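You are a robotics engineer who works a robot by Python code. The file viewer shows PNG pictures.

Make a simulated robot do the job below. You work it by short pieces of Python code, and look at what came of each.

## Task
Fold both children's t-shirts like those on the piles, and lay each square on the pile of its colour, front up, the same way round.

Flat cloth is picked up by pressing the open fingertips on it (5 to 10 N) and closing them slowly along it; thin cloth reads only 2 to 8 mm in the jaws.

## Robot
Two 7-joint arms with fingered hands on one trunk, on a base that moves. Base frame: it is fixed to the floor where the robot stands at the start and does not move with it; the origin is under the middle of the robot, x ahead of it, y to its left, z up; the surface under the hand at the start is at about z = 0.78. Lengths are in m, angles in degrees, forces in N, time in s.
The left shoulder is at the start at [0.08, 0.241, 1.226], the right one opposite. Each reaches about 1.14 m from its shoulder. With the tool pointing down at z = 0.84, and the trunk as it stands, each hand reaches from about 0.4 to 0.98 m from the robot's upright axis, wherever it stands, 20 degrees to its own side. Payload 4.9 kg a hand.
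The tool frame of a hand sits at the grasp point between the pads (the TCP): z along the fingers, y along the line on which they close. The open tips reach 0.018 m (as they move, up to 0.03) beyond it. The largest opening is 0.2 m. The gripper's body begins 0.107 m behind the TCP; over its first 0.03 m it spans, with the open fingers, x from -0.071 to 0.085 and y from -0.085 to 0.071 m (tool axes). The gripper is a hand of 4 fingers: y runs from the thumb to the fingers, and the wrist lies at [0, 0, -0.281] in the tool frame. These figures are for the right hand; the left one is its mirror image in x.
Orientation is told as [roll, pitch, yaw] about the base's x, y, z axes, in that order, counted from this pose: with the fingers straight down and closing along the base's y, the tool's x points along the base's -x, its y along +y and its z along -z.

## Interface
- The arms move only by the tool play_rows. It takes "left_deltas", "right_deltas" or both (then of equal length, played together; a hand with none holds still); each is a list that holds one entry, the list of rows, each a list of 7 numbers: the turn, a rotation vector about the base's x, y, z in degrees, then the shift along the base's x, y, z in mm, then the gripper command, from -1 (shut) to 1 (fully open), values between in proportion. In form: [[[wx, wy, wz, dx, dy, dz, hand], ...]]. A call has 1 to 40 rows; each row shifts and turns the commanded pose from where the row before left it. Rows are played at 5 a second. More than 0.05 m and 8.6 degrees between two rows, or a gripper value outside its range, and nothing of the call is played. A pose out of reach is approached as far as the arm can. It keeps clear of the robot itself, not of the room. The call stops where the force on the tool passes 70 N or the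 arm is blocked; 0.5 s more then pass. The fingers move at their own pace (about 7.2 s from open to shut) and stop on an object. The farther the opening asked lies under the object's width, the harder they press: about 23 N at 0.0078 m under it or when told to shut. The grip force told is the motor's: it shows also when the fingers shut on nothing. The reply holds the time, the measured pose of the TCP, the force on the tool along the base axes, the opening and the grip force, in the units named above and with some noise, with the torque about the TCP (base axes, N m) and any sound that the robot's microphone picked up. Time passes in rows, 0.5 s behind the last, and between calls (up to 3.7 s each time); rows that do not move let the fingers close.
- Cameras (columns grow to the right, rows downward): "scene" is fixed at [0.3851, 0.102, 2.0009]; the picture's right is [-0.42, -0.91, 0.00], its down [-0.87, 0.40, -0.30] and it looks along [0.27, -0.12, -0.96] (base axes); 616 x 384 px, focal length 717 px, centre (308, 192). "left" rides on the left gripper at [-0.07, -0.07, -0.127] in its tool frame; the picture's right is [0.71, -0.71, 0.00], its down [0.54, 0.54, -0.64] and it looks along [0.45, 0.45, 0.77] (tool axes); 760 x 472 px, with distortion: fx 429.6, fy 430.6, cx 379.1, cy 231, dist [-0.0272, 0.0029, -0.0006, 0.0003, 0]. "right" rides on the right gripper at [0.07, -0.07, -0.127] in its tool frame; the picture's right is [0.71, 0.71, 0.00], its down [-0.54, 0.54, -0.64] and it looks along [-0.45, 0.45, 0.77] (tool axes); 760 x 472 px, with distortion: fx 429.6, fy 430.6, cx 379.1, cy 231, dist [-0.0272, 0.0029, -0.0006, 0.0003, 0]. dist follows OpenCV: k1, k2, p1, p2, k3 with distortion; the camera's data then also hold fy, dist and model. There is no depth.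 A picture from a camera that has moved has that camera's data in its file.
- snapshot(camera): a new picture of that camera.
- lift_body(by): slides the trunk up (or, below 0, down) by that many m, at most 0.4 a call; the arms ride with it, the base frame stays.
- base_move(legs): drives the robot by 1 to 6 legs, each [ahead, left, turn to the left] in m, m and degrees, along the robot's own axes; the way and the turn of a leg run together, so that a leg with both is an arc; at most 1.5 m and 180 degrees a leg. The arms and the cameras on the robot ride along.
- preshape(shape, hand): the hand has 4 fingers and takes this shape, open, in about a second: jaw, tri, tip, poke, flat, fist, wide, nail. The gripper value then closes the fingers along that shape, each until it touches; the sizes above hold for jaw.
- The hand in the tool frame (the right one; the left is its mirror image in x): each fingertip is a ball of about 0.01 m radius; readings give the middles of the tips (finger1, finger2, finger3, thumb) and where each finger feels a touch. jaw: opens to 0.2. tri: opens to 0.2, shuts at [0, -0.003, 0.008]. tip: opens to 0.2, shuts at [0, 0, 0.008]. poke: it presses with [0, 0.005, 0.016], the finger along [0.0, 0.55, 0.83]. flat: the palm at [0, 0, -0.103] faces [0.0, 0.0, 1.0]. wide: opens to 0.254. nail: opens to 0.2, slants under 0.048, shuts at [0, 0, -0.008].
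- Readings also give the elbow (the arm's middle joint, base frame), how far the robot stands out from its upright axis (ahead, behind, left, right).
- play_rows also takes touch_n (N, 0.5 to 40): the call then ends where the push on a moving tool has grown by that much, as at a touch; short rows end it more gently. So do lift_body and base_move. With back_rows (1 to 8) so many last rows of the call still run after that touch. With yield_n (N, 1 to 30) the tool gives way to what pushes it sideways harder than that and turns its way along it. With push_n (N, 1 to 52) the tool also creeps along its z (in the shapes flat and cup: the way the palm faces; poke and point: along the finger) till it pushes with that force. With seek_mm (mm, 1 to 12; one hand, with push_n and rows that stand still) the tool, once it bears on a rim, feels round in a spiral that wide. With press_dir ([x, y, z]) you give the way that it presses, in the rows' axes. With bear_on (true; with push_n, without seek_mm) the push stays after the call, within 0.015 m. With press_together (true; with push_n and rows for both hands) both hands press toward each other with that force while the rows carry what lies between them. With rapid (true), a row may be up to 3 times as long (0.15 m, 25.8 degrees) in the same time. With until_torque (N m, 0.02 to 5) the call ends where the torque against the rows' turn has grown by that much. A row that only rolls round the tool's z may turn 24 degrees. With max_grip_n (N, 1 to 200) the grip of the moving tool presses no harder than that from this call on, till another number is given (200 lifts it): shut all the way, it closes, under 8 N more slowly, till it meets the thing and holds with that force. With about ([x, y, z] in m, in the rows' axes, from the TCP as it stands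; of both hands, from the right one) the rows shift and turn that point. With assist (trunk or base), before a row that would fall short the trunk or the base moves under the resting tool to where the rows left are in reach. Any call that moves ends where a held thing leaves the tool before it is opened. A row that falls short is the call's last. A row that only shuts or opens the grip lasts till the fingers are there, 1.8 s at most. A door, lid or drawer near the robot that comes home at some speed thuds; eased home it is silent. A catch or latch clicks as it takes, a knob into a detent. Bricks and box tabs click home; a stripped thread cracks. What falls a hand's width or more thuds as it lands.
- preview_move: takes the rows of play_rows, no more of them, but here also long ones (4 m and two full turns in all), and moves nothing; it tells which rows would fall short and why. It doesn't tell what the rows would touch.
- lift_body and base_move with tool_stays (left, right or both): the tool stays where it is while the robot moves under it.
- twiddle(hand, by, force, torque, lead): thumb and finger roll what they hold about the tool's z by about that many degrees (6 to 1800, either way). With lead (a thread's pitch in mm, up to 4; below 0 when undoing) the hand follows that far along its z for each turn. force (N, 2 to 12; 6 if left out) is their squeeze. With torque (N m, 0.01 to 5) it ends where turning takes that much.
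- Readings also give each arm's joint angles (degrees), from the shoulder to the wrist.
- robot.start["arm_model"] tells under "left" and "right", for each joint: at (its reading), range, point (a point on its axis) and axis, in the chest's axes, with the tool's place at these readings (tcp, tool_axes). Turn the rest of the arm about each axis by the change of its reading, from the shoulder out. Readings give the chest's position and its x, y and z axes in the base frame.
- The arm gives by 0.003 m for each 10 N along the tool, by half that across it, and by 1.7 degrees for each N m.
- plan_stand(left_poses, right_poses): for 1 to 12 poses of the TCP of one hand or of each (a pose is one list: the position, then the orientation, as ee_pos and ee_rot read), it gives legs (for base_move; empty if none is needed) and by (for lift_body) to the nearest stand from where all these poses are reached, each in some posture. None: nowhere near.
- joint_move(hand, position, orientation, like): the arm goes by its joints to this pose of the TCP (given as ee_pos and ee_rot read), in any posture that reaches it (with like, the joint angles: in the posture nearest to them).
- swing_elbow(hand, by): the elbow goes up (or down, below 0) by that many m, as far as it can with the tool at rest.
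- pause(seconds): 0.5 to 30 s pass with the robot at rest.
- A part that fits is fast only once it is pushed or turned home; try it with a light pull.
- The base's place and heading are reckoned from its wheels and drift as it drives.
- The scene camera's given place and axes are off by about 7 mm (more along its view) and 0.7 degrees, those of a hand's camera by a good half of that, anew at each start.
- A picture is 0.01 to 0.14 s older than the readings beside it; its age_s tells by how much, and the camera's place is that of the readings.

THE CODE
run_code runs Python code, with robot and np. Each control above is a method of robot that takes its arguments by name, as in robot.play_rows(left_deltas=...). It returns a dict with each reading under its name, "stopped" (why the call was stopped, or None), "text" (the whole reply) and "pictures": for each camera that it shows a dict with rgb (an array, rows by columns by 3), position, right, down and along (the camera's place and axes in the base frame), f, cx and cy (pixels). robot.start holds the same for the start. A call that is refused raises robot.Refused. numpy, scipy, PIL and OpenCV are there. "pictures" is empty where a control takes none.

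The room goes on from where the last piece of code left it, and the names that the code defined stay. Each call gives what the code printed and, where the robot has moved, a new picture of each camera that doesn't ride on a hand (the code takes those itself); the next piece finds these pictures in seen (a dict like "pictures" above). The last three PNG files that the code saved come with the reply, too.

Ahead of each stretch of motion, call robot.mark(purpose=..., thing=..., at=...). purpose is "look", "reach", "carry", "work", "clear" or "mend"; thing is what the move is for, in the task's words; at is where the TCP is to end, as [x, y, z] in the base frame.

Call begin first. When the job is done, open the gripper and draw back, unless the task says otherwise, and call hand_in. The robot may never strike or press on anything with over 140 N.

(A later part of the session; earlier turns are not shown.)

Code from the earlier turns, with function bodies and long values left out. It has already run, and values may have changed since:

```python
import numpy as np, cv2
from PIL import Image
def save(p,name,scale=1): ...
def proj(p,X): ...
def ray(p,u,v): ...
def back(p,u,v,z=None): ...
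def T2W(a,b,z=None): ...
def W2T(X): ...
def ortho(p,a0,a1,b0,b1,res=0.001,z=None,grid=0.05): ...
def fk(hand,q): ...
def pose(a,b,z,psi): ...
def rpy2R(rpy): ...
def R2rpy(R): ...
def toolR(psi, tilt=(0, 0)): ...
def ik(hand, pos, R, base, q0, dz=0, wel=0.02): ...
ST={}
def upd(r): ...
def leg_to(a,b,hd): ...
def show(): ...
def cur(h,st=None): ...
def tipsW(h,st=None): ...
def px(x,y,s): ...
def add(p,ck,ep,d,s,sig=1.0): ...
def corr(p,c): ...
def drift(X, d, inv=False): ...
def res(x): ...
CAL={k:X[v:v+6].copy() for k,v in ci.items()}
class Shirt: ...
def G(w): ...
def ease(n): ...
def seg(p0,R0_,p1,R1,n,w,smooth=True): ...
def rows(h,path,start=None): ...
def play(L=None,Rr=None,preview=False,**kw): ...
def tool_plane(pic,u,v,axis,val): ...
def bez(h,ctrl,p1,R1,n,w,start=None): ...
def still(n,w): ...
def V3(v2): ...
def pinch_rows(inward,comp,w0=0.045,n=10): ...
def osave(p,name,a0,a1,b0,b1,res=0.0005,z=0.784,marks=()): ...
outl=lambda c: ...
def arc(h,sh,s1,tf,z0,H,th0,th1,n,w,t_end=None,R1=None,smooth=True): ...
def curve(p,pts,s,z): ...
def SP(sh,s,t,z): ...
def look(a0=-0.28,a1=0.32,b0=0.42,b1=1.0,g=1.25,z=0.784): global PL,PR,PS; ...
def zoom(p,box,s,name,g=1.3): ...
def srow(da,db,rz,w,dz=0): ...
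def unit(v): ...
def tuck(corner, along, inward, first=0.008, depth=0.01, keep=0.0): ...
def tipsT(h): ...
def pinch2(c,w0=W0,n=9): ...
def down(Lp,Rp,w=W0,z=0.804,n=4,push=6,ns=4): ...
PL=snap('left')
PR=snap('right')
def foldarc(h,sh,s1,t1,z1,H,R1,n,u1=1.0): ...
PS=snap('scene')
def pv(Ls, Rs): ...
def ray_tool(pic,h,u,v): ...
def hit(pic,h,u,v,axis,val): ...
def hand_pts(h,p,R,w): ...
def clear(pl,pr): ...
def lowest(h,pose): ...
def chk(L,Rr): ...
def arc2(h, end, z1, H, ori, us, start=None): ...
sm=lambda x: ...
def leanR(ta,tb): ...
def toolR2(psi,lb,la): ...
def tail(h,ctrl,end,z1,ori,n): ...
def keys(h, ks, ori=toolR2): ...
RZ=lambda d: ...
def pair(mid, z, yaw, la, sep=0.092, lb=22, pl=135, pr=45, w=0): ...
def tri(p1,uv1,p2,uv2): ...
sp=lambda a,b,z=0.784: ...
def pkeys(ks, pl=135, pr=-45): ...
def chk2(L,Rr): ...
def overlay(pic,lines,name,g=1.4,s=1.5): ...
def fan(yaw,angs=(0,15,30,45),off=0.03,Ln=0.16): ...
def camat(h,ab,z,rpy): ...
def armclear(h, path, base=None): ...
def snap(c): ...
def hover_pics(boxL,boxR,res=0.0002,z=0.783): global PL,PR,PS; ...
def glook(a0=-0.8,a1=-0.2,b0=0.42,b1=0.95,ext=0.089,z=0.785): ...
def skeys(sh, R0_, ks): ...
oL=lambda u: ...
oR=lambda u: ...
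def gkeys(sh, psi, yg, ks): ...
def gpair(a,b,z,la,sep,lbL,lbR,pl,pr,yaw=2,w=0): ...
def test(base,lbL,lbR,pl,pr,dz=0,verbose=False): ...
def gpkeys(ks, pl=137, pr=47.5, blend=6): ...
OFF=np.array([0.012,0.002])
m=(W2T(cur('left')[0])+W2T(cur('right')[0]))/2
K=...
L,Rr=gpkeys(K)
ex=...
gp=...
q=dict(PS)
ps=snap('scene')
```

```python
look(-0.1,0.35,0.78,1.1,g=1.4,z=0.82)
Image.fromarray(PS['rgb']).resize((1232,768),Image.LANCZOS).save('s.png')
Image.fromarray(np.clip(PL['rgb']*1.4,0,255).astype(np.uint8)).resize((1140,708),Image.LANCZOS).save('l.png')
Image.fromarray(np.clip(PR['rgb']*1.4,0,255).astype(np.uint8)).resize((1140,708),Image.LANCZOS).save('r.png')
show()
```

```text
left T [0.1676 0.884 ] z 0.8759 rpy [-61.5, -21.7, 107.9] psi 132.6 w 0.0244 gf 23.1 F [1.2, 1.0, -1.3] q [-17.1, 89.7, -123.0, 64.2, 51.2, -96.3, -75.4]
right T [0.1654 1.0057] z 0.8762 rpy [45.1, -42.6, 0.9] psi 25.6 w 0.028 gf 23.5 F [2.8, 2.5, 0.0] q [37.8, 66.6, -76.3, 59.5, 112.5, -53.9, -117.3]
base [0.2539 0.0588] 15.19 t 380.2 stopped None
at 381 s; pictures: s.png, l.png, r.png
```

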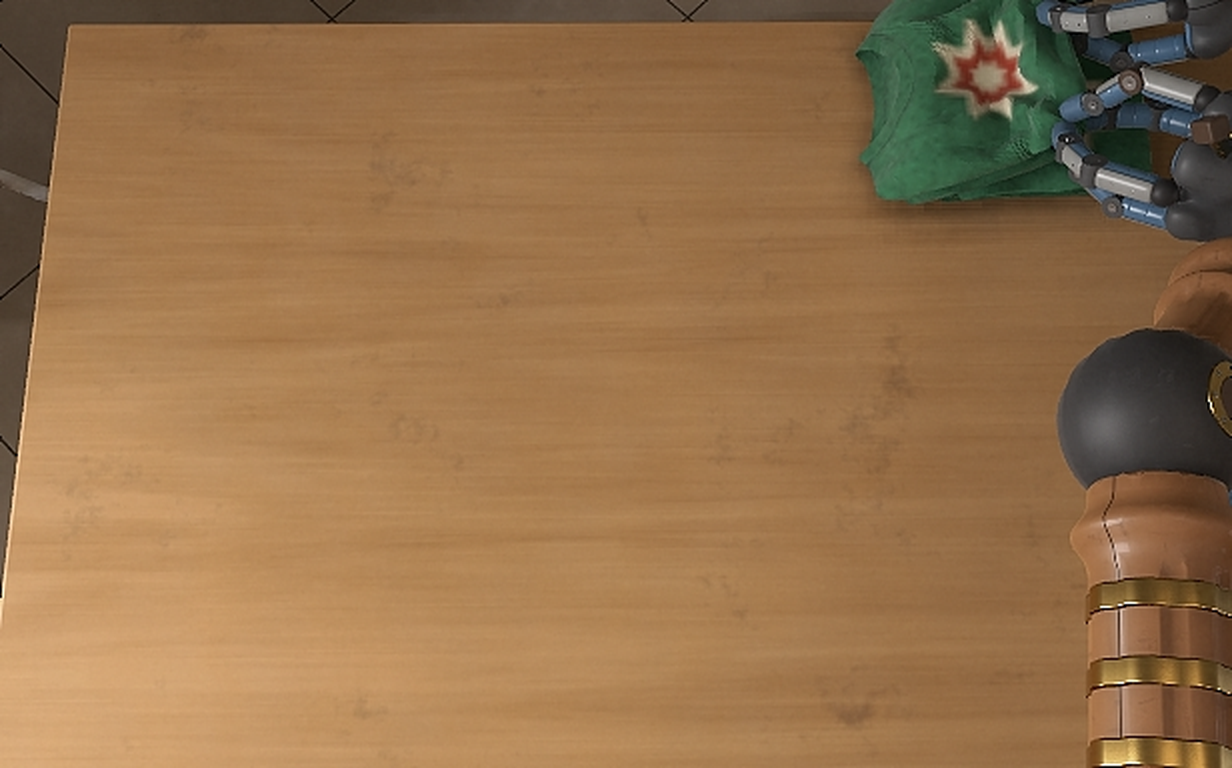

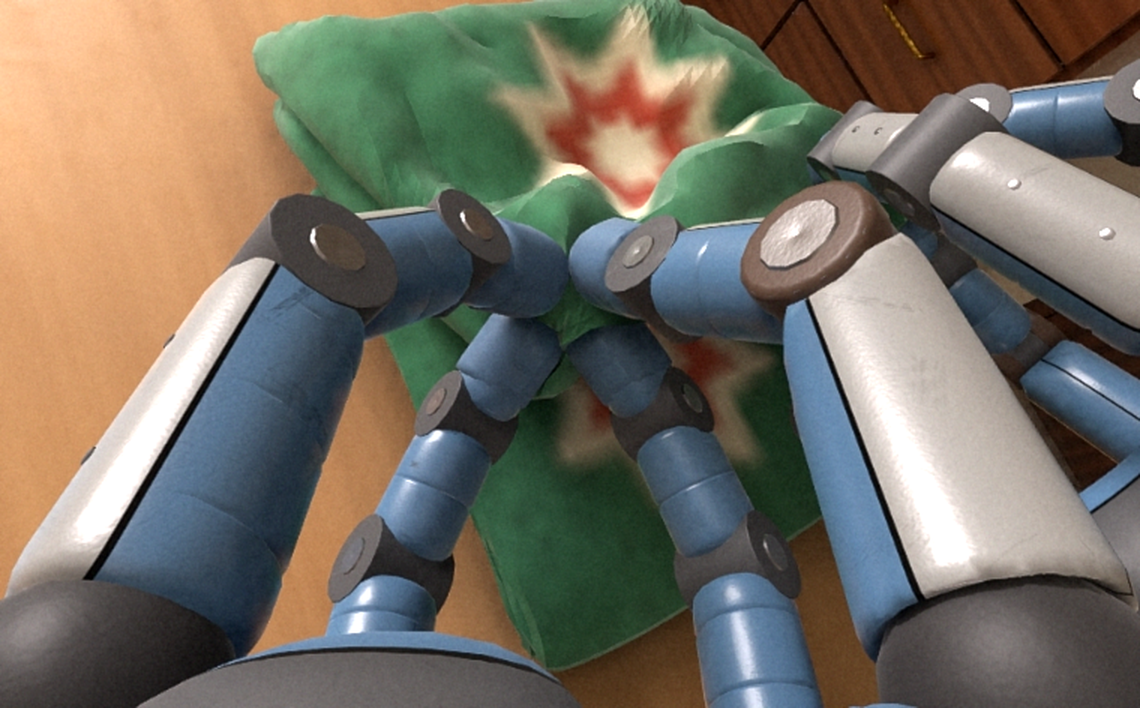

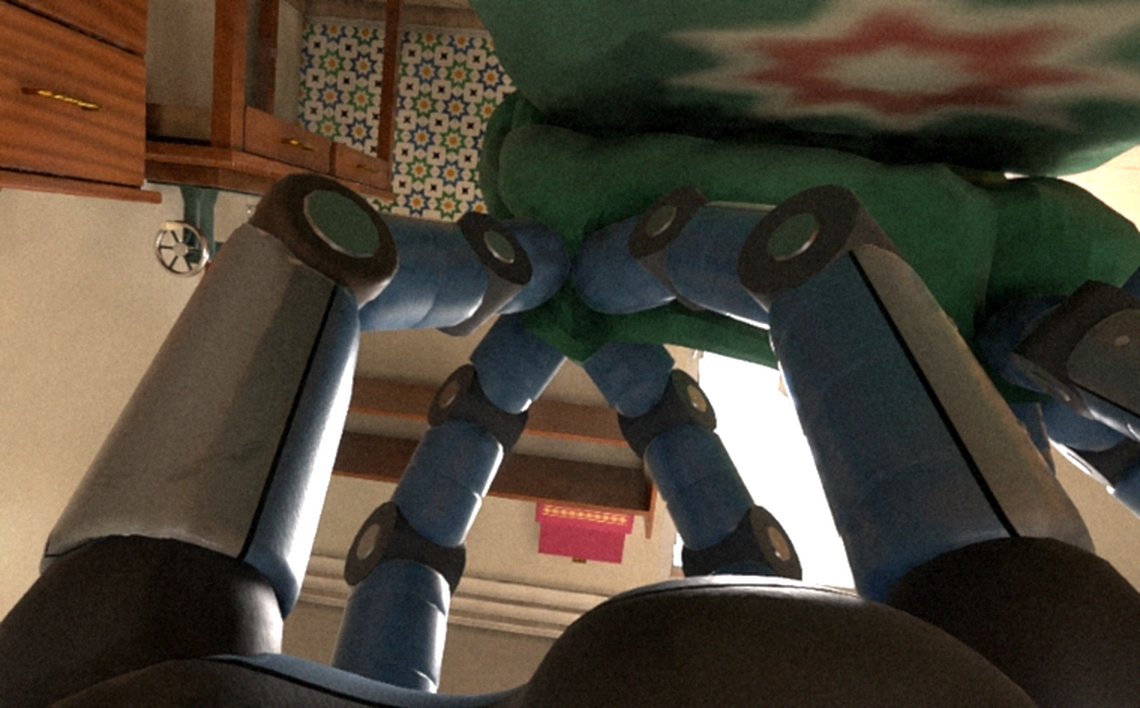

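```python
L,Rr=gpkeys([(0,0.166,0.945,0.876,58,0.121,-33,-8,1,0),(3,0.190,0.944,0.868,55.5,0.122,-33,-8,1,0),(6,0.210,0.943,0.854,52,0.123,-33,-8,1,0)])
chk2(L,Rr); r=play(L,Rr,preview=True)
```

```text
clear [0.028, 0.028, 0.028, 0.028, 0.029, 0.029]
low L 0.813 R 0.824
left max step 1.3 8.7
right max step 1.3 8.7
every row is in reach
left fingertips at the last pose, as now bent (base frame): [[0.713, -0.547, 0.858], [0.708, -0.557, 0.842], [0.72, -0.57, 0.85], [0.726, -0.559, 0.866]]
right fingertips at the last pose, as now bent (base frame): [[0.816, -0.608, 0.845], [0.821, -0.594, 0.861], [0.837, -0.605, 0.862], [0.834, -0.617, 0.846]]
at 381 s; pictures: scene
```

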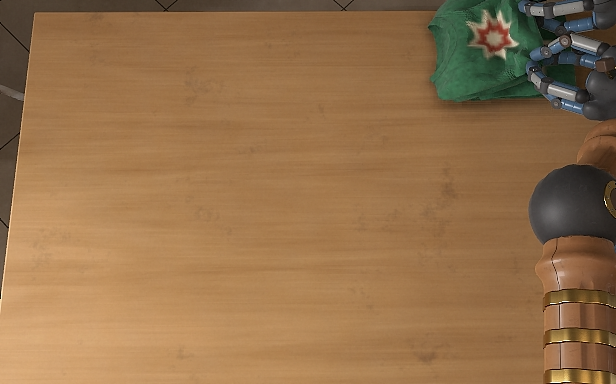

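```python
robot.mark(purpose='carry',thing='green t-shirt to the green pile',at=[float(x) for x in L[-1][0]])
r=play(L,Rr)
look(-0.1,0.35,0.78,1.1,g=1.4,z=0.82)
osave(PS,'o1.png',-0.1,0.35,0.78,1.1,0.0005,0.825,[gp])
```

```text
left T [0.2105 0.8824] z 0.8555 rpy [-57.2, -17.1, 106.0] psi 130.7 w 0.0244 gf 23.1 F [1.0, -2.0, -1.7] q [-19.6, 88.3, -120.9, 61.3, 52.8, -93.0, -73.4]
right T [0.2085 1.0041] z 0.8544 rpy [37.7, -39.7, 5.8] psi 30.5 w 0.028 gf 23.1 F [3.2, 2.5, -0.3] q [40.8, 68.6, -80.2, 61.0, 109.9, -55.5, -115.6]
base [0.2539 0.0589] 15.19 t 382.9 stopped None
at 383 s; pictures: scene, l.png, r.png, o1.png
```

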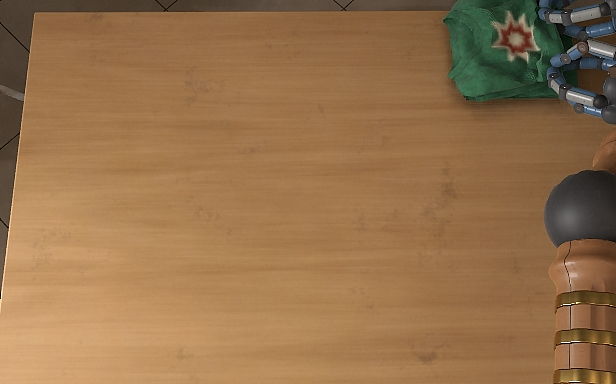

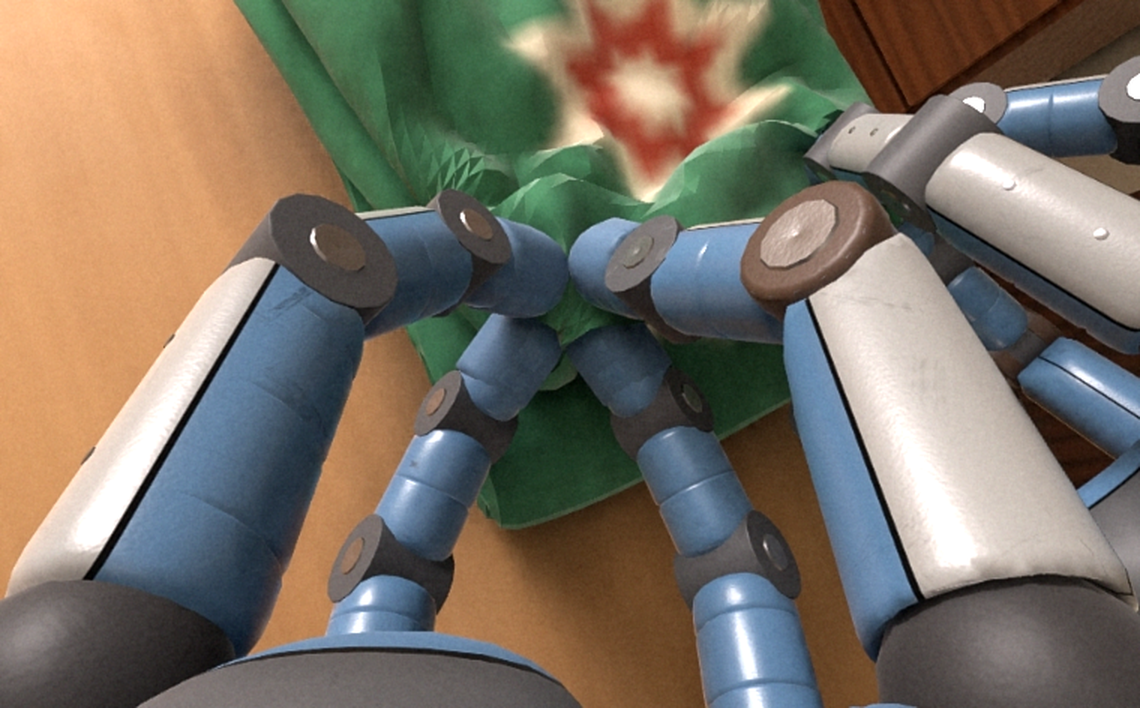

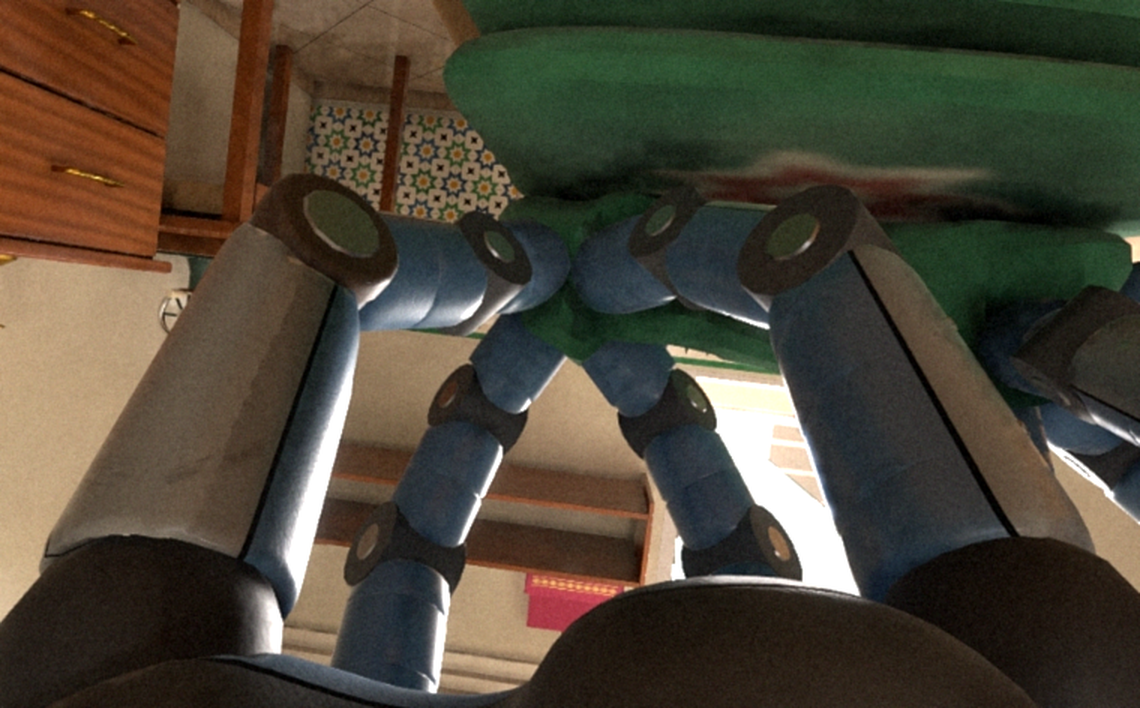

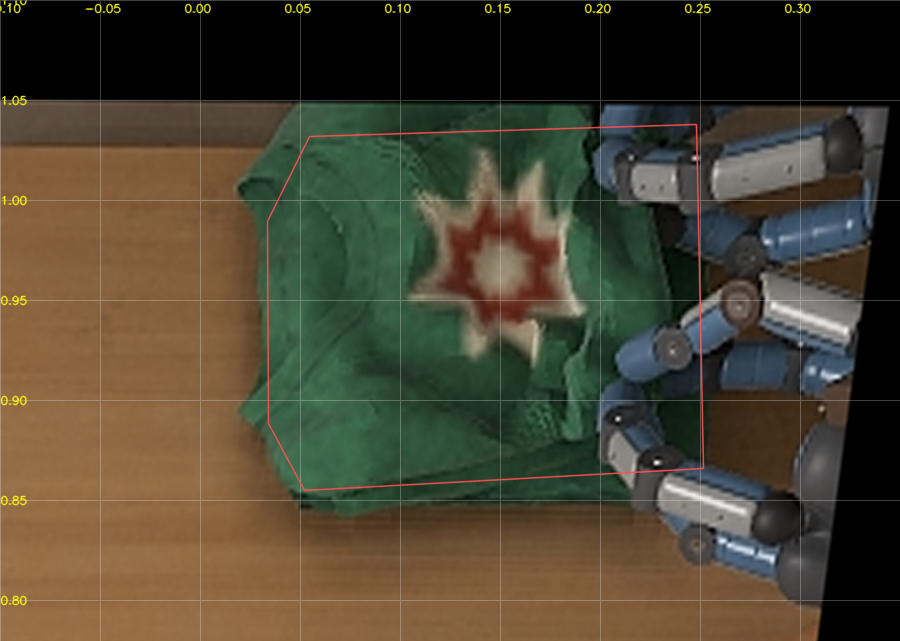

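```python
ks=[(0,0.210,0.943,0.854,52,0.123,-33,-8,1,0),
    (3,0.225,0.942,0.852,50,0.125,-33,-8,1,0),
    (6,0.226,0.942,0.852,44,0.130,-32,-8,1,0),
    (9,0.228,0.942,0.851,28,0.141,-28,-9,1,0),
    (12,0.250,0.940,0.849,13,0.172,-20,-10,1,0),
    (15,0.285,0.938,0.848,5,0.215,-12,-12,1,0),
    (19,0.295,0.935,0.905,3,0.230,-8,-12,1,0)]
L,Rr=gpkeys(ks)
ws=[0,0,0]+[0.042]*16
L=[(p,R,w) for (p,R,_),w in zip(L,ws)]; Rr=[(p,R,w) for (p,R,_),w in zip(Rr,ws)]
chk2(L,Rr); r=play(L,Rr,preview=True)
try:
    print(armclear('left',L)); print(armclear('right',Rr))
except Exception as e: print(e)
```

```text
clear [0.028, 0.029, 0.03, 0.021, 0.023, 0.025, 0.027, 0.029, 0.033, 0.038, 0.046, 0.055, 0.066, 0.079, 0.088, 0.092, 0.095, 0.095, 0.096]
low L 0.807 R 0.817
left max step 6.1 21.7
right max step 5.9 21.6
every row is in reach
left fingertips at the last pose, as now bent (base frame): [[0.616, -0.6, 0.901], [0.608, -0.618, 0.899], [0.627, -0.624, 0.902], [0.635, -0.606, 0.902]]
right fingertips at the last pose, as now bent (base frame): [[0.82, -0.71, 0.9], [0.828, -0.689, 0.9], [0.845, -0.699, 0.905], [0.838, -0.718, 0.903]]
([0.221, 0.222, 0.224, 0.228, 0.235, 0.243, 0.257, 0.274, 0.29, 0.304, 0.317, 0.326, 0.333, 0.339, 0.342, 0.348, 0.362, 0.381, 0.403], array([-10.,  88., -93.,  62.,  81., -86., -75.]), array([-0.011,  0.522,  1.204]))
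([0.246, 0.248, 0.252, 0.256, 0.263, 0.272, 0.286, 0.302, 0.316, 0.326, 0.334, 0.339, 0.341, 0.342, 0.342, 0.347, 0.36, 0.378, 0.399], array([ 30.,  90., -99.,  53.,  91., -72., -99.]), array([0.527, 0.643, 1.225]))
at 387 s; pictures: scene
```

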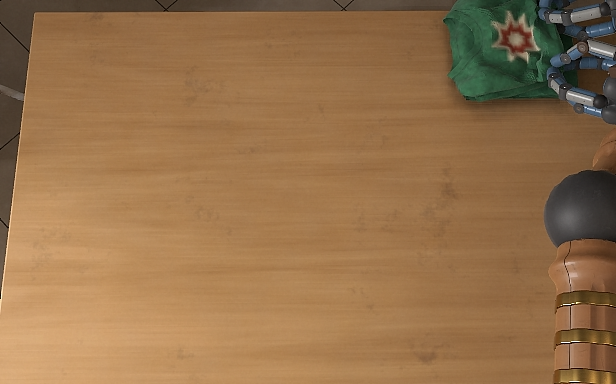

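```python
robot.mark(purpose='carry',thing='green t-shirt, laid on the green pile',at=[float(x) for x in L[8][0]])
r=play(L[:9],Rr[:9])
Lrest,Rrest=L[9:],Rr[9:]
look(-0.1,0.35,0.78,1.1,g=1.4,z=0.82)
osave(PS,'o1.png',-0.1,0.35,0.78,1.1,0.0005,0.835,[gp])
```

```text
left T [0.2286 0.8709] z 0.8508 rpy [-38.9, -0.8, 106.6] psi 131.3 w 0.0417 gf 0.0 F [-2.7, -1.4, 0.9] q [-9.3, 89.1, -109.6, 71.0, 58.4, -84.2, -66.2]
right T [0.2259 1.0118] z 0.8518 rpy [13.7, -26.1, 18.8] psi 43.5 w 0.042 gf 0.0 F [4.7, 1.6, 0.0] q [36.0, 80.4, -91.1, 62.5, 97.0, -60.1, -99.2]
base [0.2539 0.0588] 15.19 t 390.4 stopped None
at 390 s; pictures: scene, l.png, r.png, o1.png
```

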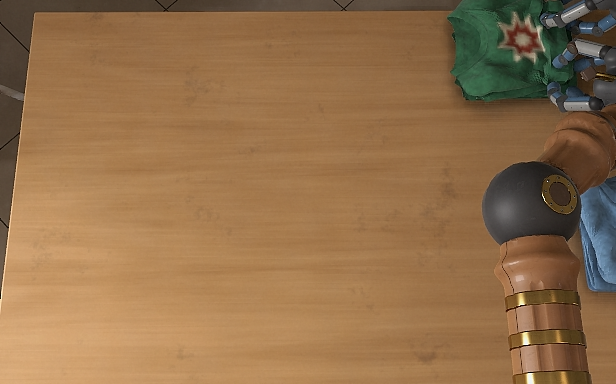

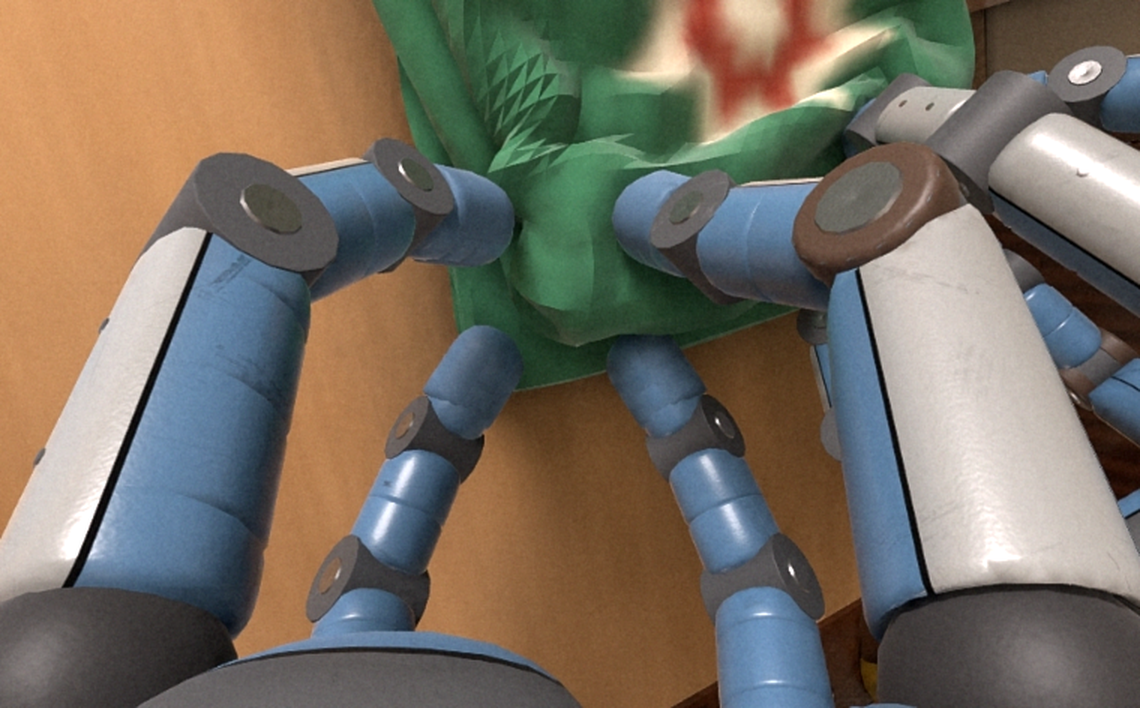

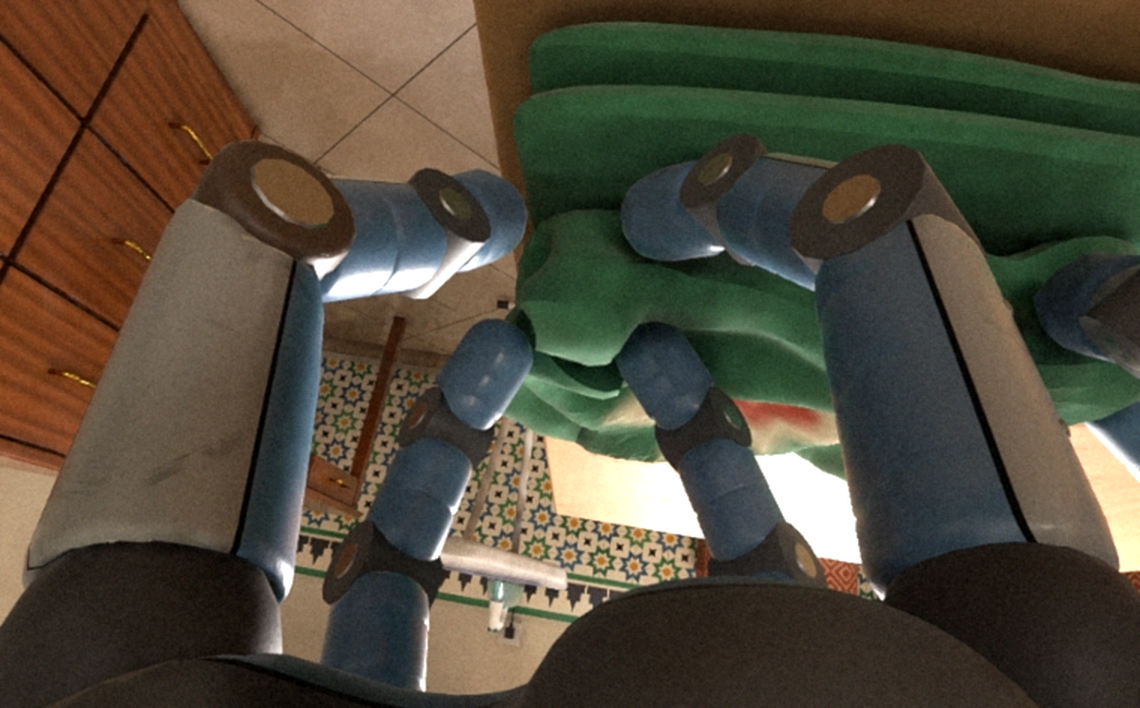

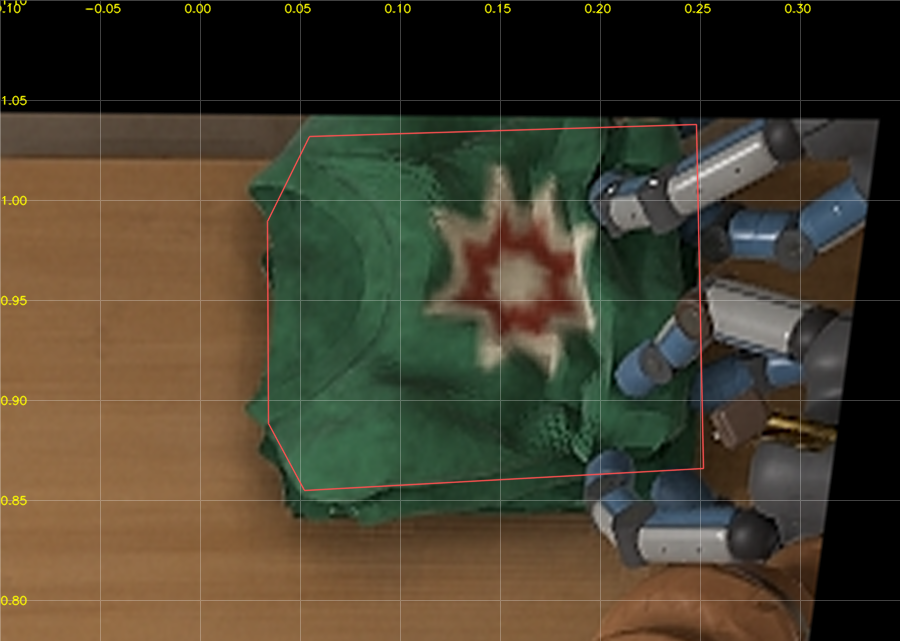

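```python
ks=[(0,0.228,0.942,0.851,28,0.141,-28,-9,1,0.042),
    (3,0.250,0.938,0.850,14,0.162,-23,-10,1,0.042),
    (6,0.283,0.933,0.849,6,0.190,-17,-11,1,0.042),
    (10,0.298,0.930,0.905,3,0.215,-12,-12,1,0.042)]
L,Rr=gpkeys(ks)
chk2(L,Rr); r=play(L,Rr,preview=True)
if 'every row is in reach' in r['text']:
    robot.mark(purpose='clear',thing='green t-shirt on its pile',at=[float(x) for x in L[-1][0]])
    r=play(L,Rr)
    look(-0.1,0.35,0.78,1.1,g=1.4,z=0.82)
    osave(PS,'o1.png',-0.1,0.35,0.78,1.1,0.0005,0.835,[gp])
```

```text
clear [0.037, 0.042, 0.048, 0.054, 0.062, 0.068, 0.074, 0.079, 0.084, 0.088]
low L 0.816 R 0.822
left max step 5.6 21.5
right max step 5.4 21.4
every row is in reach
left fingertips at the last pose, as now bent (base frame): [[0.611, -0.589, 0.893], [0.595, -0.63, 0.891], [0.635, -0.646, 0.9], [0.651, -0.605, 0.902]]
right fingertips at the last pose, as now bent (base frame): [[0.793, -0.716, 0.891], [0.809, -0.675, 0.893], [0.849, -0.691, 0.902], [0.833, -0.732, 0.901]]
left T [0.3017 0.8217] z 0.9049 rpy [-10.6, 6.6, 112.4] psi 137.1 w 0.0417 gf 0.0 F [-2.4, -0.2, -1.1] q [-4.0, 89.1, -93.8, 73.1, 77.9, -82.3, -69.3]
right T [0.2957 1.038 ] z 0.9047 rpy [-6.9, -10.4, 23.9] psi 48.6 w 0.0414 gf 0.0 F [2.8, 2.2, 0.1] q [30.6, 92.6, -100.2, 59.8, 89.8, -72.0, -92.5]
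base [0.2539 0.0589] 15.19 t 393.5 stopped None
at 394 s; pictures: scene, l.png, r.png, o1.png
```

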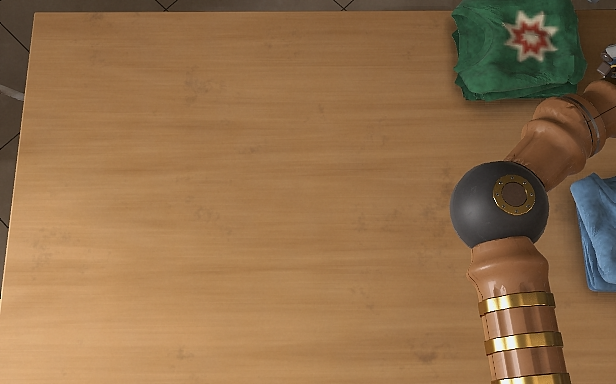

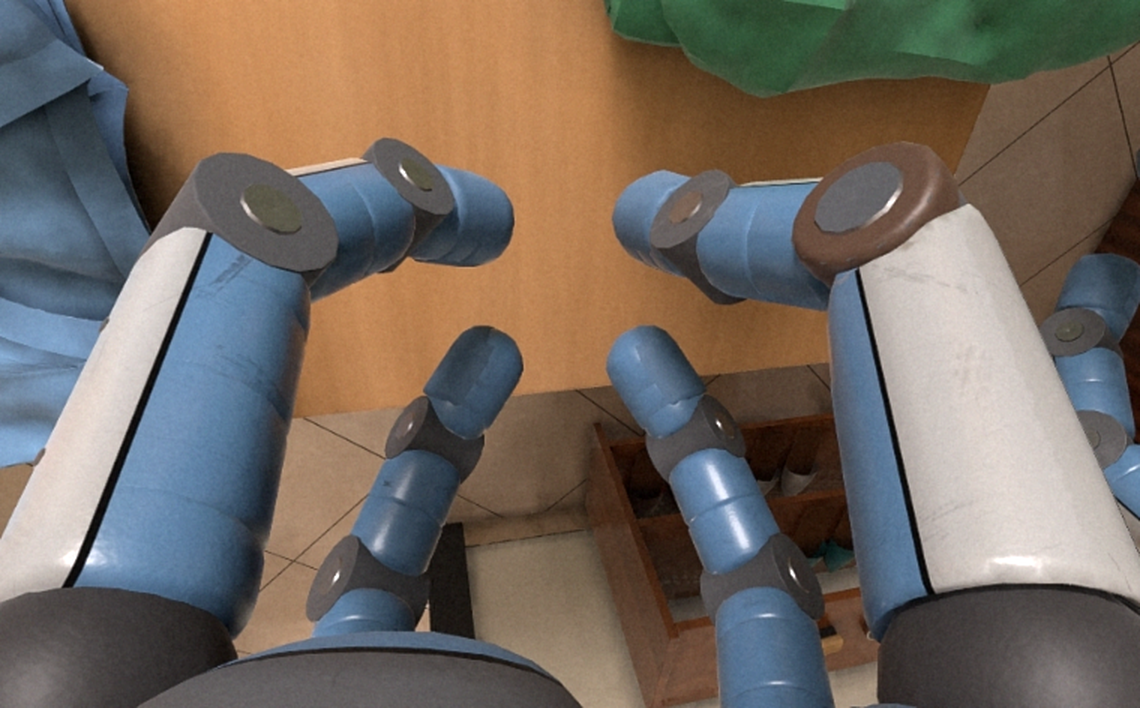

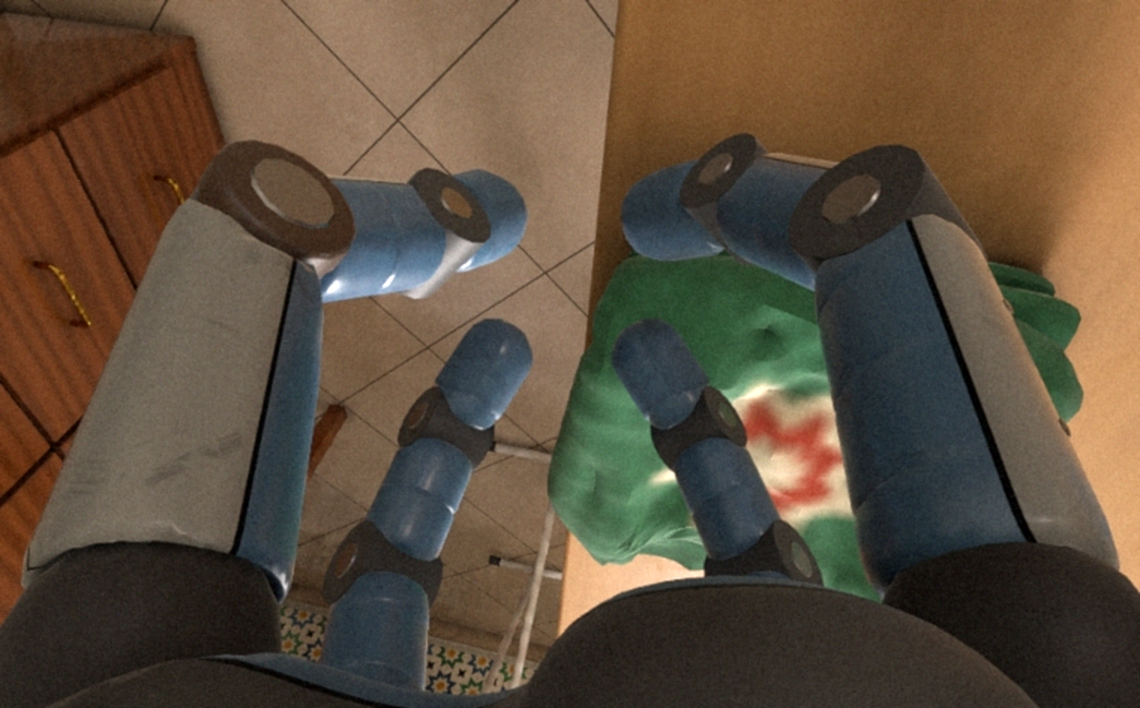

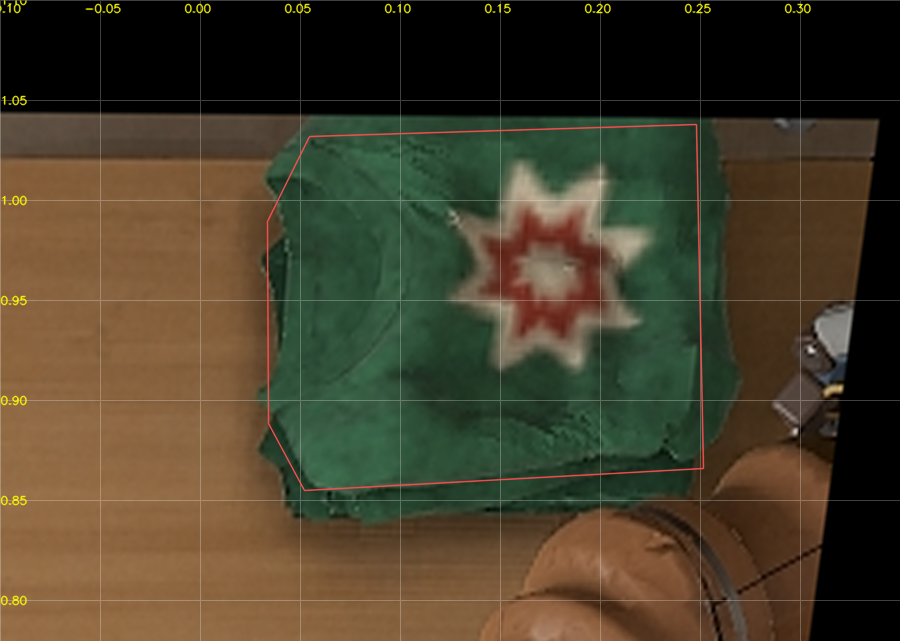

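```python
osave(PR,'o2.png',-0.05,0.35,0.78,1.12,0.0005,0.825,[gp])
p0=corr(robot.start['pictures']['scene'],CAL['scene']); p0=dict(p0); p0['position']=np.array(p0['position'])+V3(OFF)
osave(p0,'o3.png',-0.1,0.35,0.78,1.1,0.0005,0.81,[gp])
print(PR['position'],W2T(PR['position']))
```

```text
[ 0.7546 -0.7909  1.0286] [0.4034 1.016 ]
at 394 s; pictures: o2.png, o3.png
```

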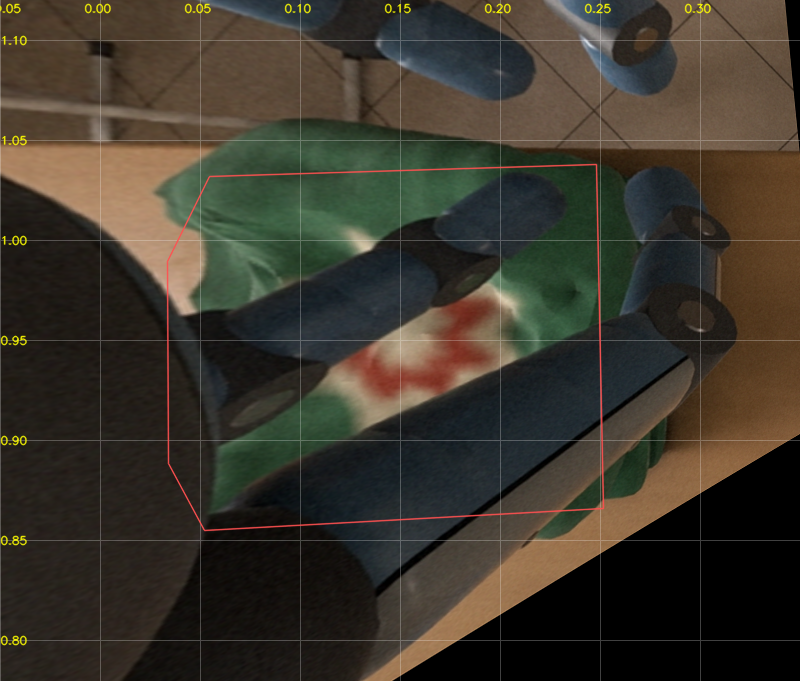

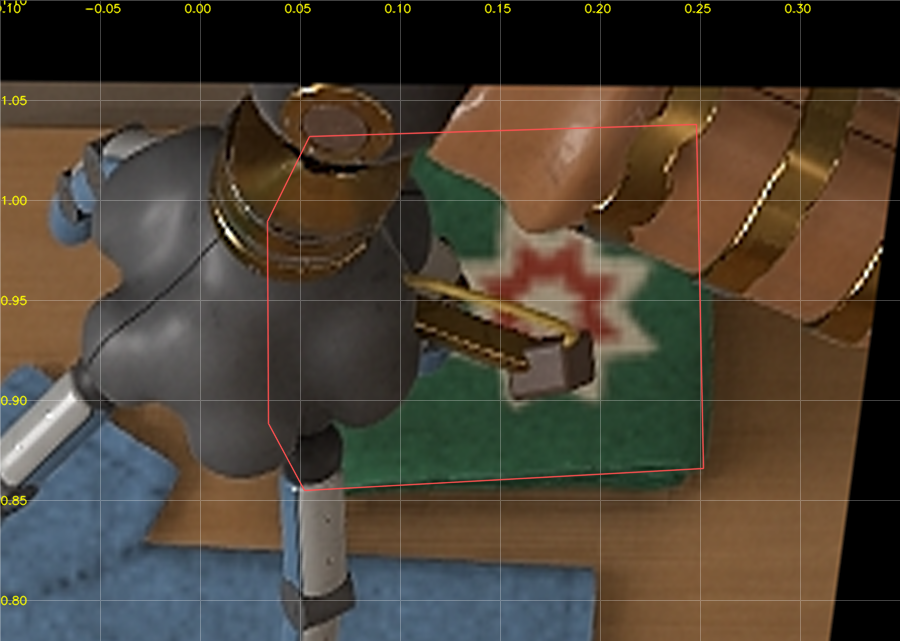

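```python
pL,RL=cur('left'); pR,RR=cur('right')
L=bez('left',[T2W(0.25,0.78,1.04)],T2W(-0.18,0.68,1.04),RL,24,0.17)
Rr=bez('right',[T2W(0.33,1.03,1.03)],T2W(0.39,0.82,1.04),RR,24,0.17)
# clearance with the fingers as they really open
ramp=lambda P:[(p,R,min(w,0.042+0.0056*(i+1))) for i,(p,R,w) in enumerate(P)]
chk2(ramp(L),ramp(Rr)); r=play(L,Rr,preview=True)
print([np.r_[W2T(p),p[2]].round(3).tolist() for p,_,_ in L[::3]])
print(armclear('left',L)); print(armclear('right',Rr))
```

```text
clear [0.088, 0.088, 0.088, 0.089, 0.09, 0.091, 0.084, 0.077, 0.071, 0.067, 0.068, 0.076, 0.09, 0.111, 0.136, 0.164, 0.194, 0.226, 0.258, 0.289, 0.319, 0.347, 0.371, 0.394]
low L 0.887 R 0.887
left max step 0.0 32.5
right max step 0.0 16.1
every row is in reach
left fingertips at the last pose, as now bent (base frame): [[0.684, -0.092, 1.028], [0.668, -0.133, 1.027], [0.707, -0.149, 1.036], [0.724, -0.108, 1.038]]
right fingertips at the last pose, as now bent (base frame): [[0.555, -0.71, 1.027], [0.573, -0.67, 1.029], [0.611, -0.686, 1.038], [0.595, -0.726, 1.036]]
[[0.299, 0.82, 0.911], [0.284, 0.811, 0.935], [0.253, 0.797, 0.964], [0.201, 0.779, 0.991], [0.129, 0.758, 1.013], [0.042, 0.734, 1.028], [-0.052, 0.711, 1.037], [-0.137, 0.69, 1.04]]
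([0.406, 0.413, 0.421, 0.43, 0.439, 0.449, 0.458, 0.467, 0.472, 0.477, 0.482, 0.486, 0.49, 0.493, 0.495, 0.497, 0.497, 0.497, 0.497, 0.496, 0.495, 0.494, 0.493, 0.493], array([ 52.,  96., -83., 107.,  87., -89., -91.]), array([-0.405,  0.287,  1.27 ]))
([0.405, 0.412, 0.419, 0.428, 0.436, 0.445, 0.454, 0.463, 0.472, 0.48, 0.488, 0.496, 0.502, 0.508, 0.514, 0.518, 0.522, 0.526, 0.528, 0.53, 0.532, 0.533, 0.534, 0.534], array([ 63., 105., -91., 109.,  95., -75., -76.]), array([0.742, 0.522, 1.346]))
at 394 s; pictures: scene
```

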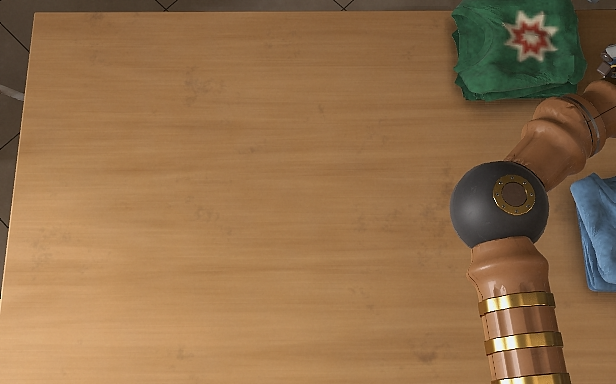

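```python
robot.mark(purpose='clear',thing='both piles of t-shirts',at=[float(x) for x in Rr[-1][0]])
r=play(L,Rr)
look(-0.1,0.45,0.42,1.1,g=1.3,z=0.835)
```

```text
left T [-0.1811  0.6809] z 1.0399 rpy [-10.7, 6.6, 112.4] psi 137.1 w 0.1677 gf 0.0 F [-2.9, -0.5, 0.1] q [55.0, 94.1, -82.6, 107.5, 86.6, -87.2, -94.8]
right T [0.3906 0.8198] z 1.0404 rpy [-7.3, -10.2, 23.9] psi 48.6 w 0.1697 gf 0.0 F [3.4, 0.3, -1.1] q [59.8, 106.9, -90.7, 109.8, 94.7, -76.7, -71.7]
base [0.2539 0.0588] 15.19 t 399.6 stopped None
at 400 s; pictures: scene, l.png, r.png, o1.png
```

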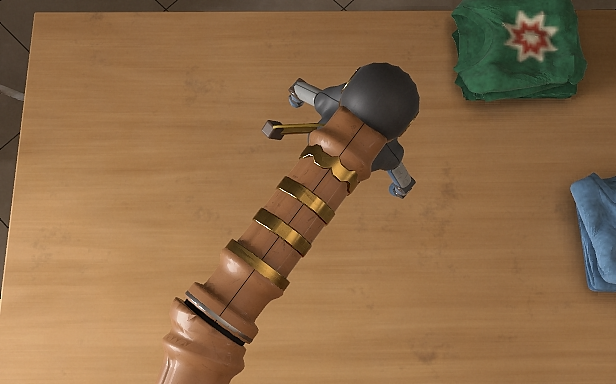

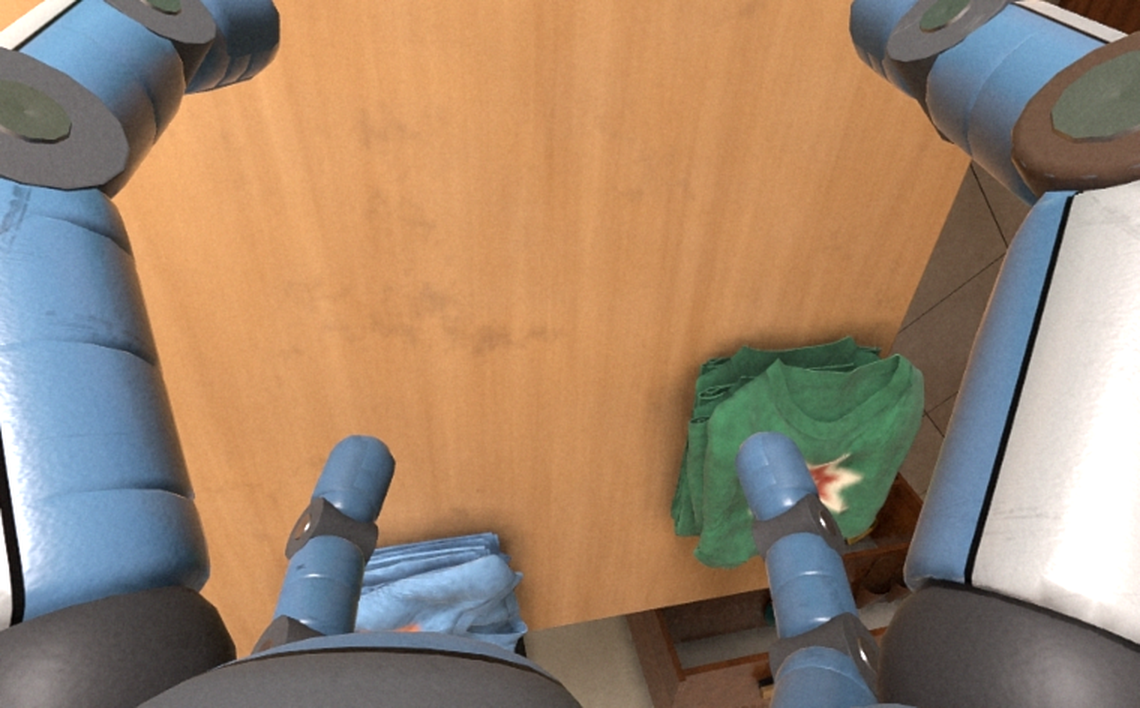

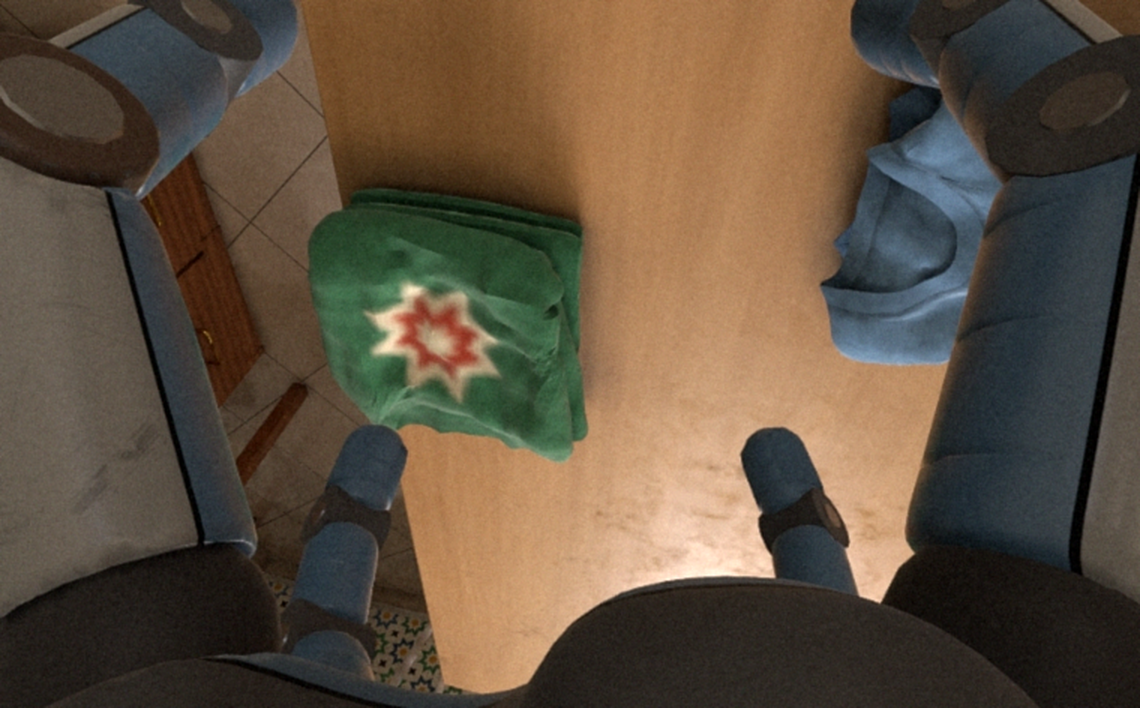

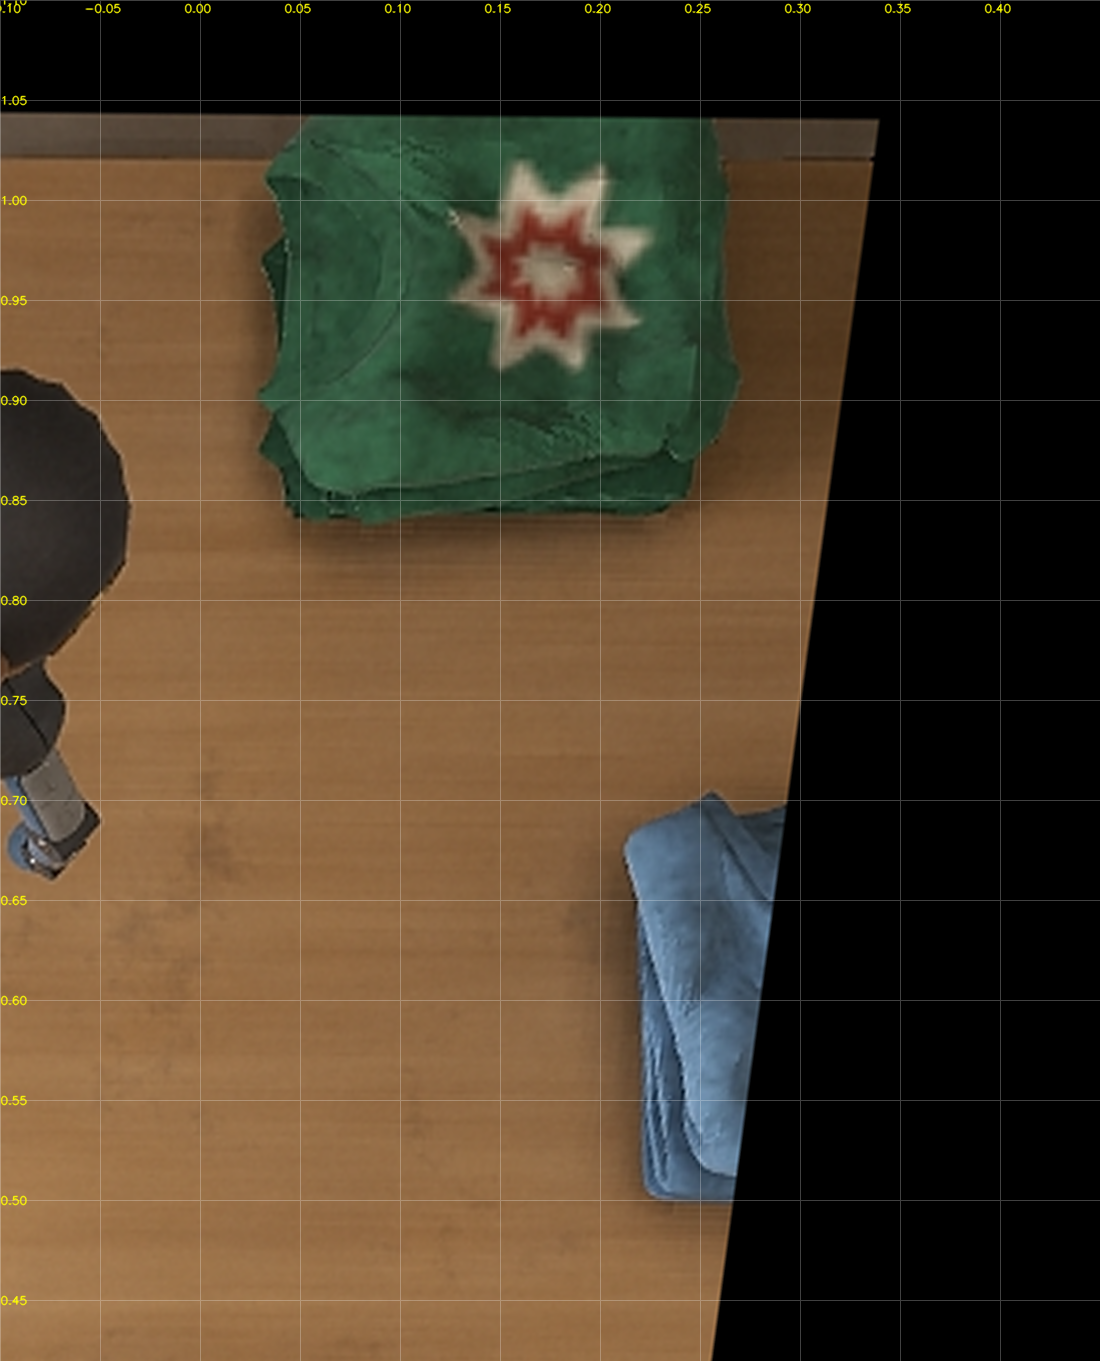

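```python
zoom(PR,(180,100,420,330),5,'z1.png',1.6)
zoom(PL,(420,200,640,400),5,'z2.png',1.3)
zoom(PS,(440,0,600,110),7,'z3.png',1.5)
print(W2T(PR['position']),PR['position'][2],W2T(PL['position']),PL['position'][2])
```

```text
[0.4977 0.7975] 1.1650490663690858 [-0.2738  0.6516] 1.1712370837616612
at 400 s; pictures: z1.png, z2.png, z3.png
```

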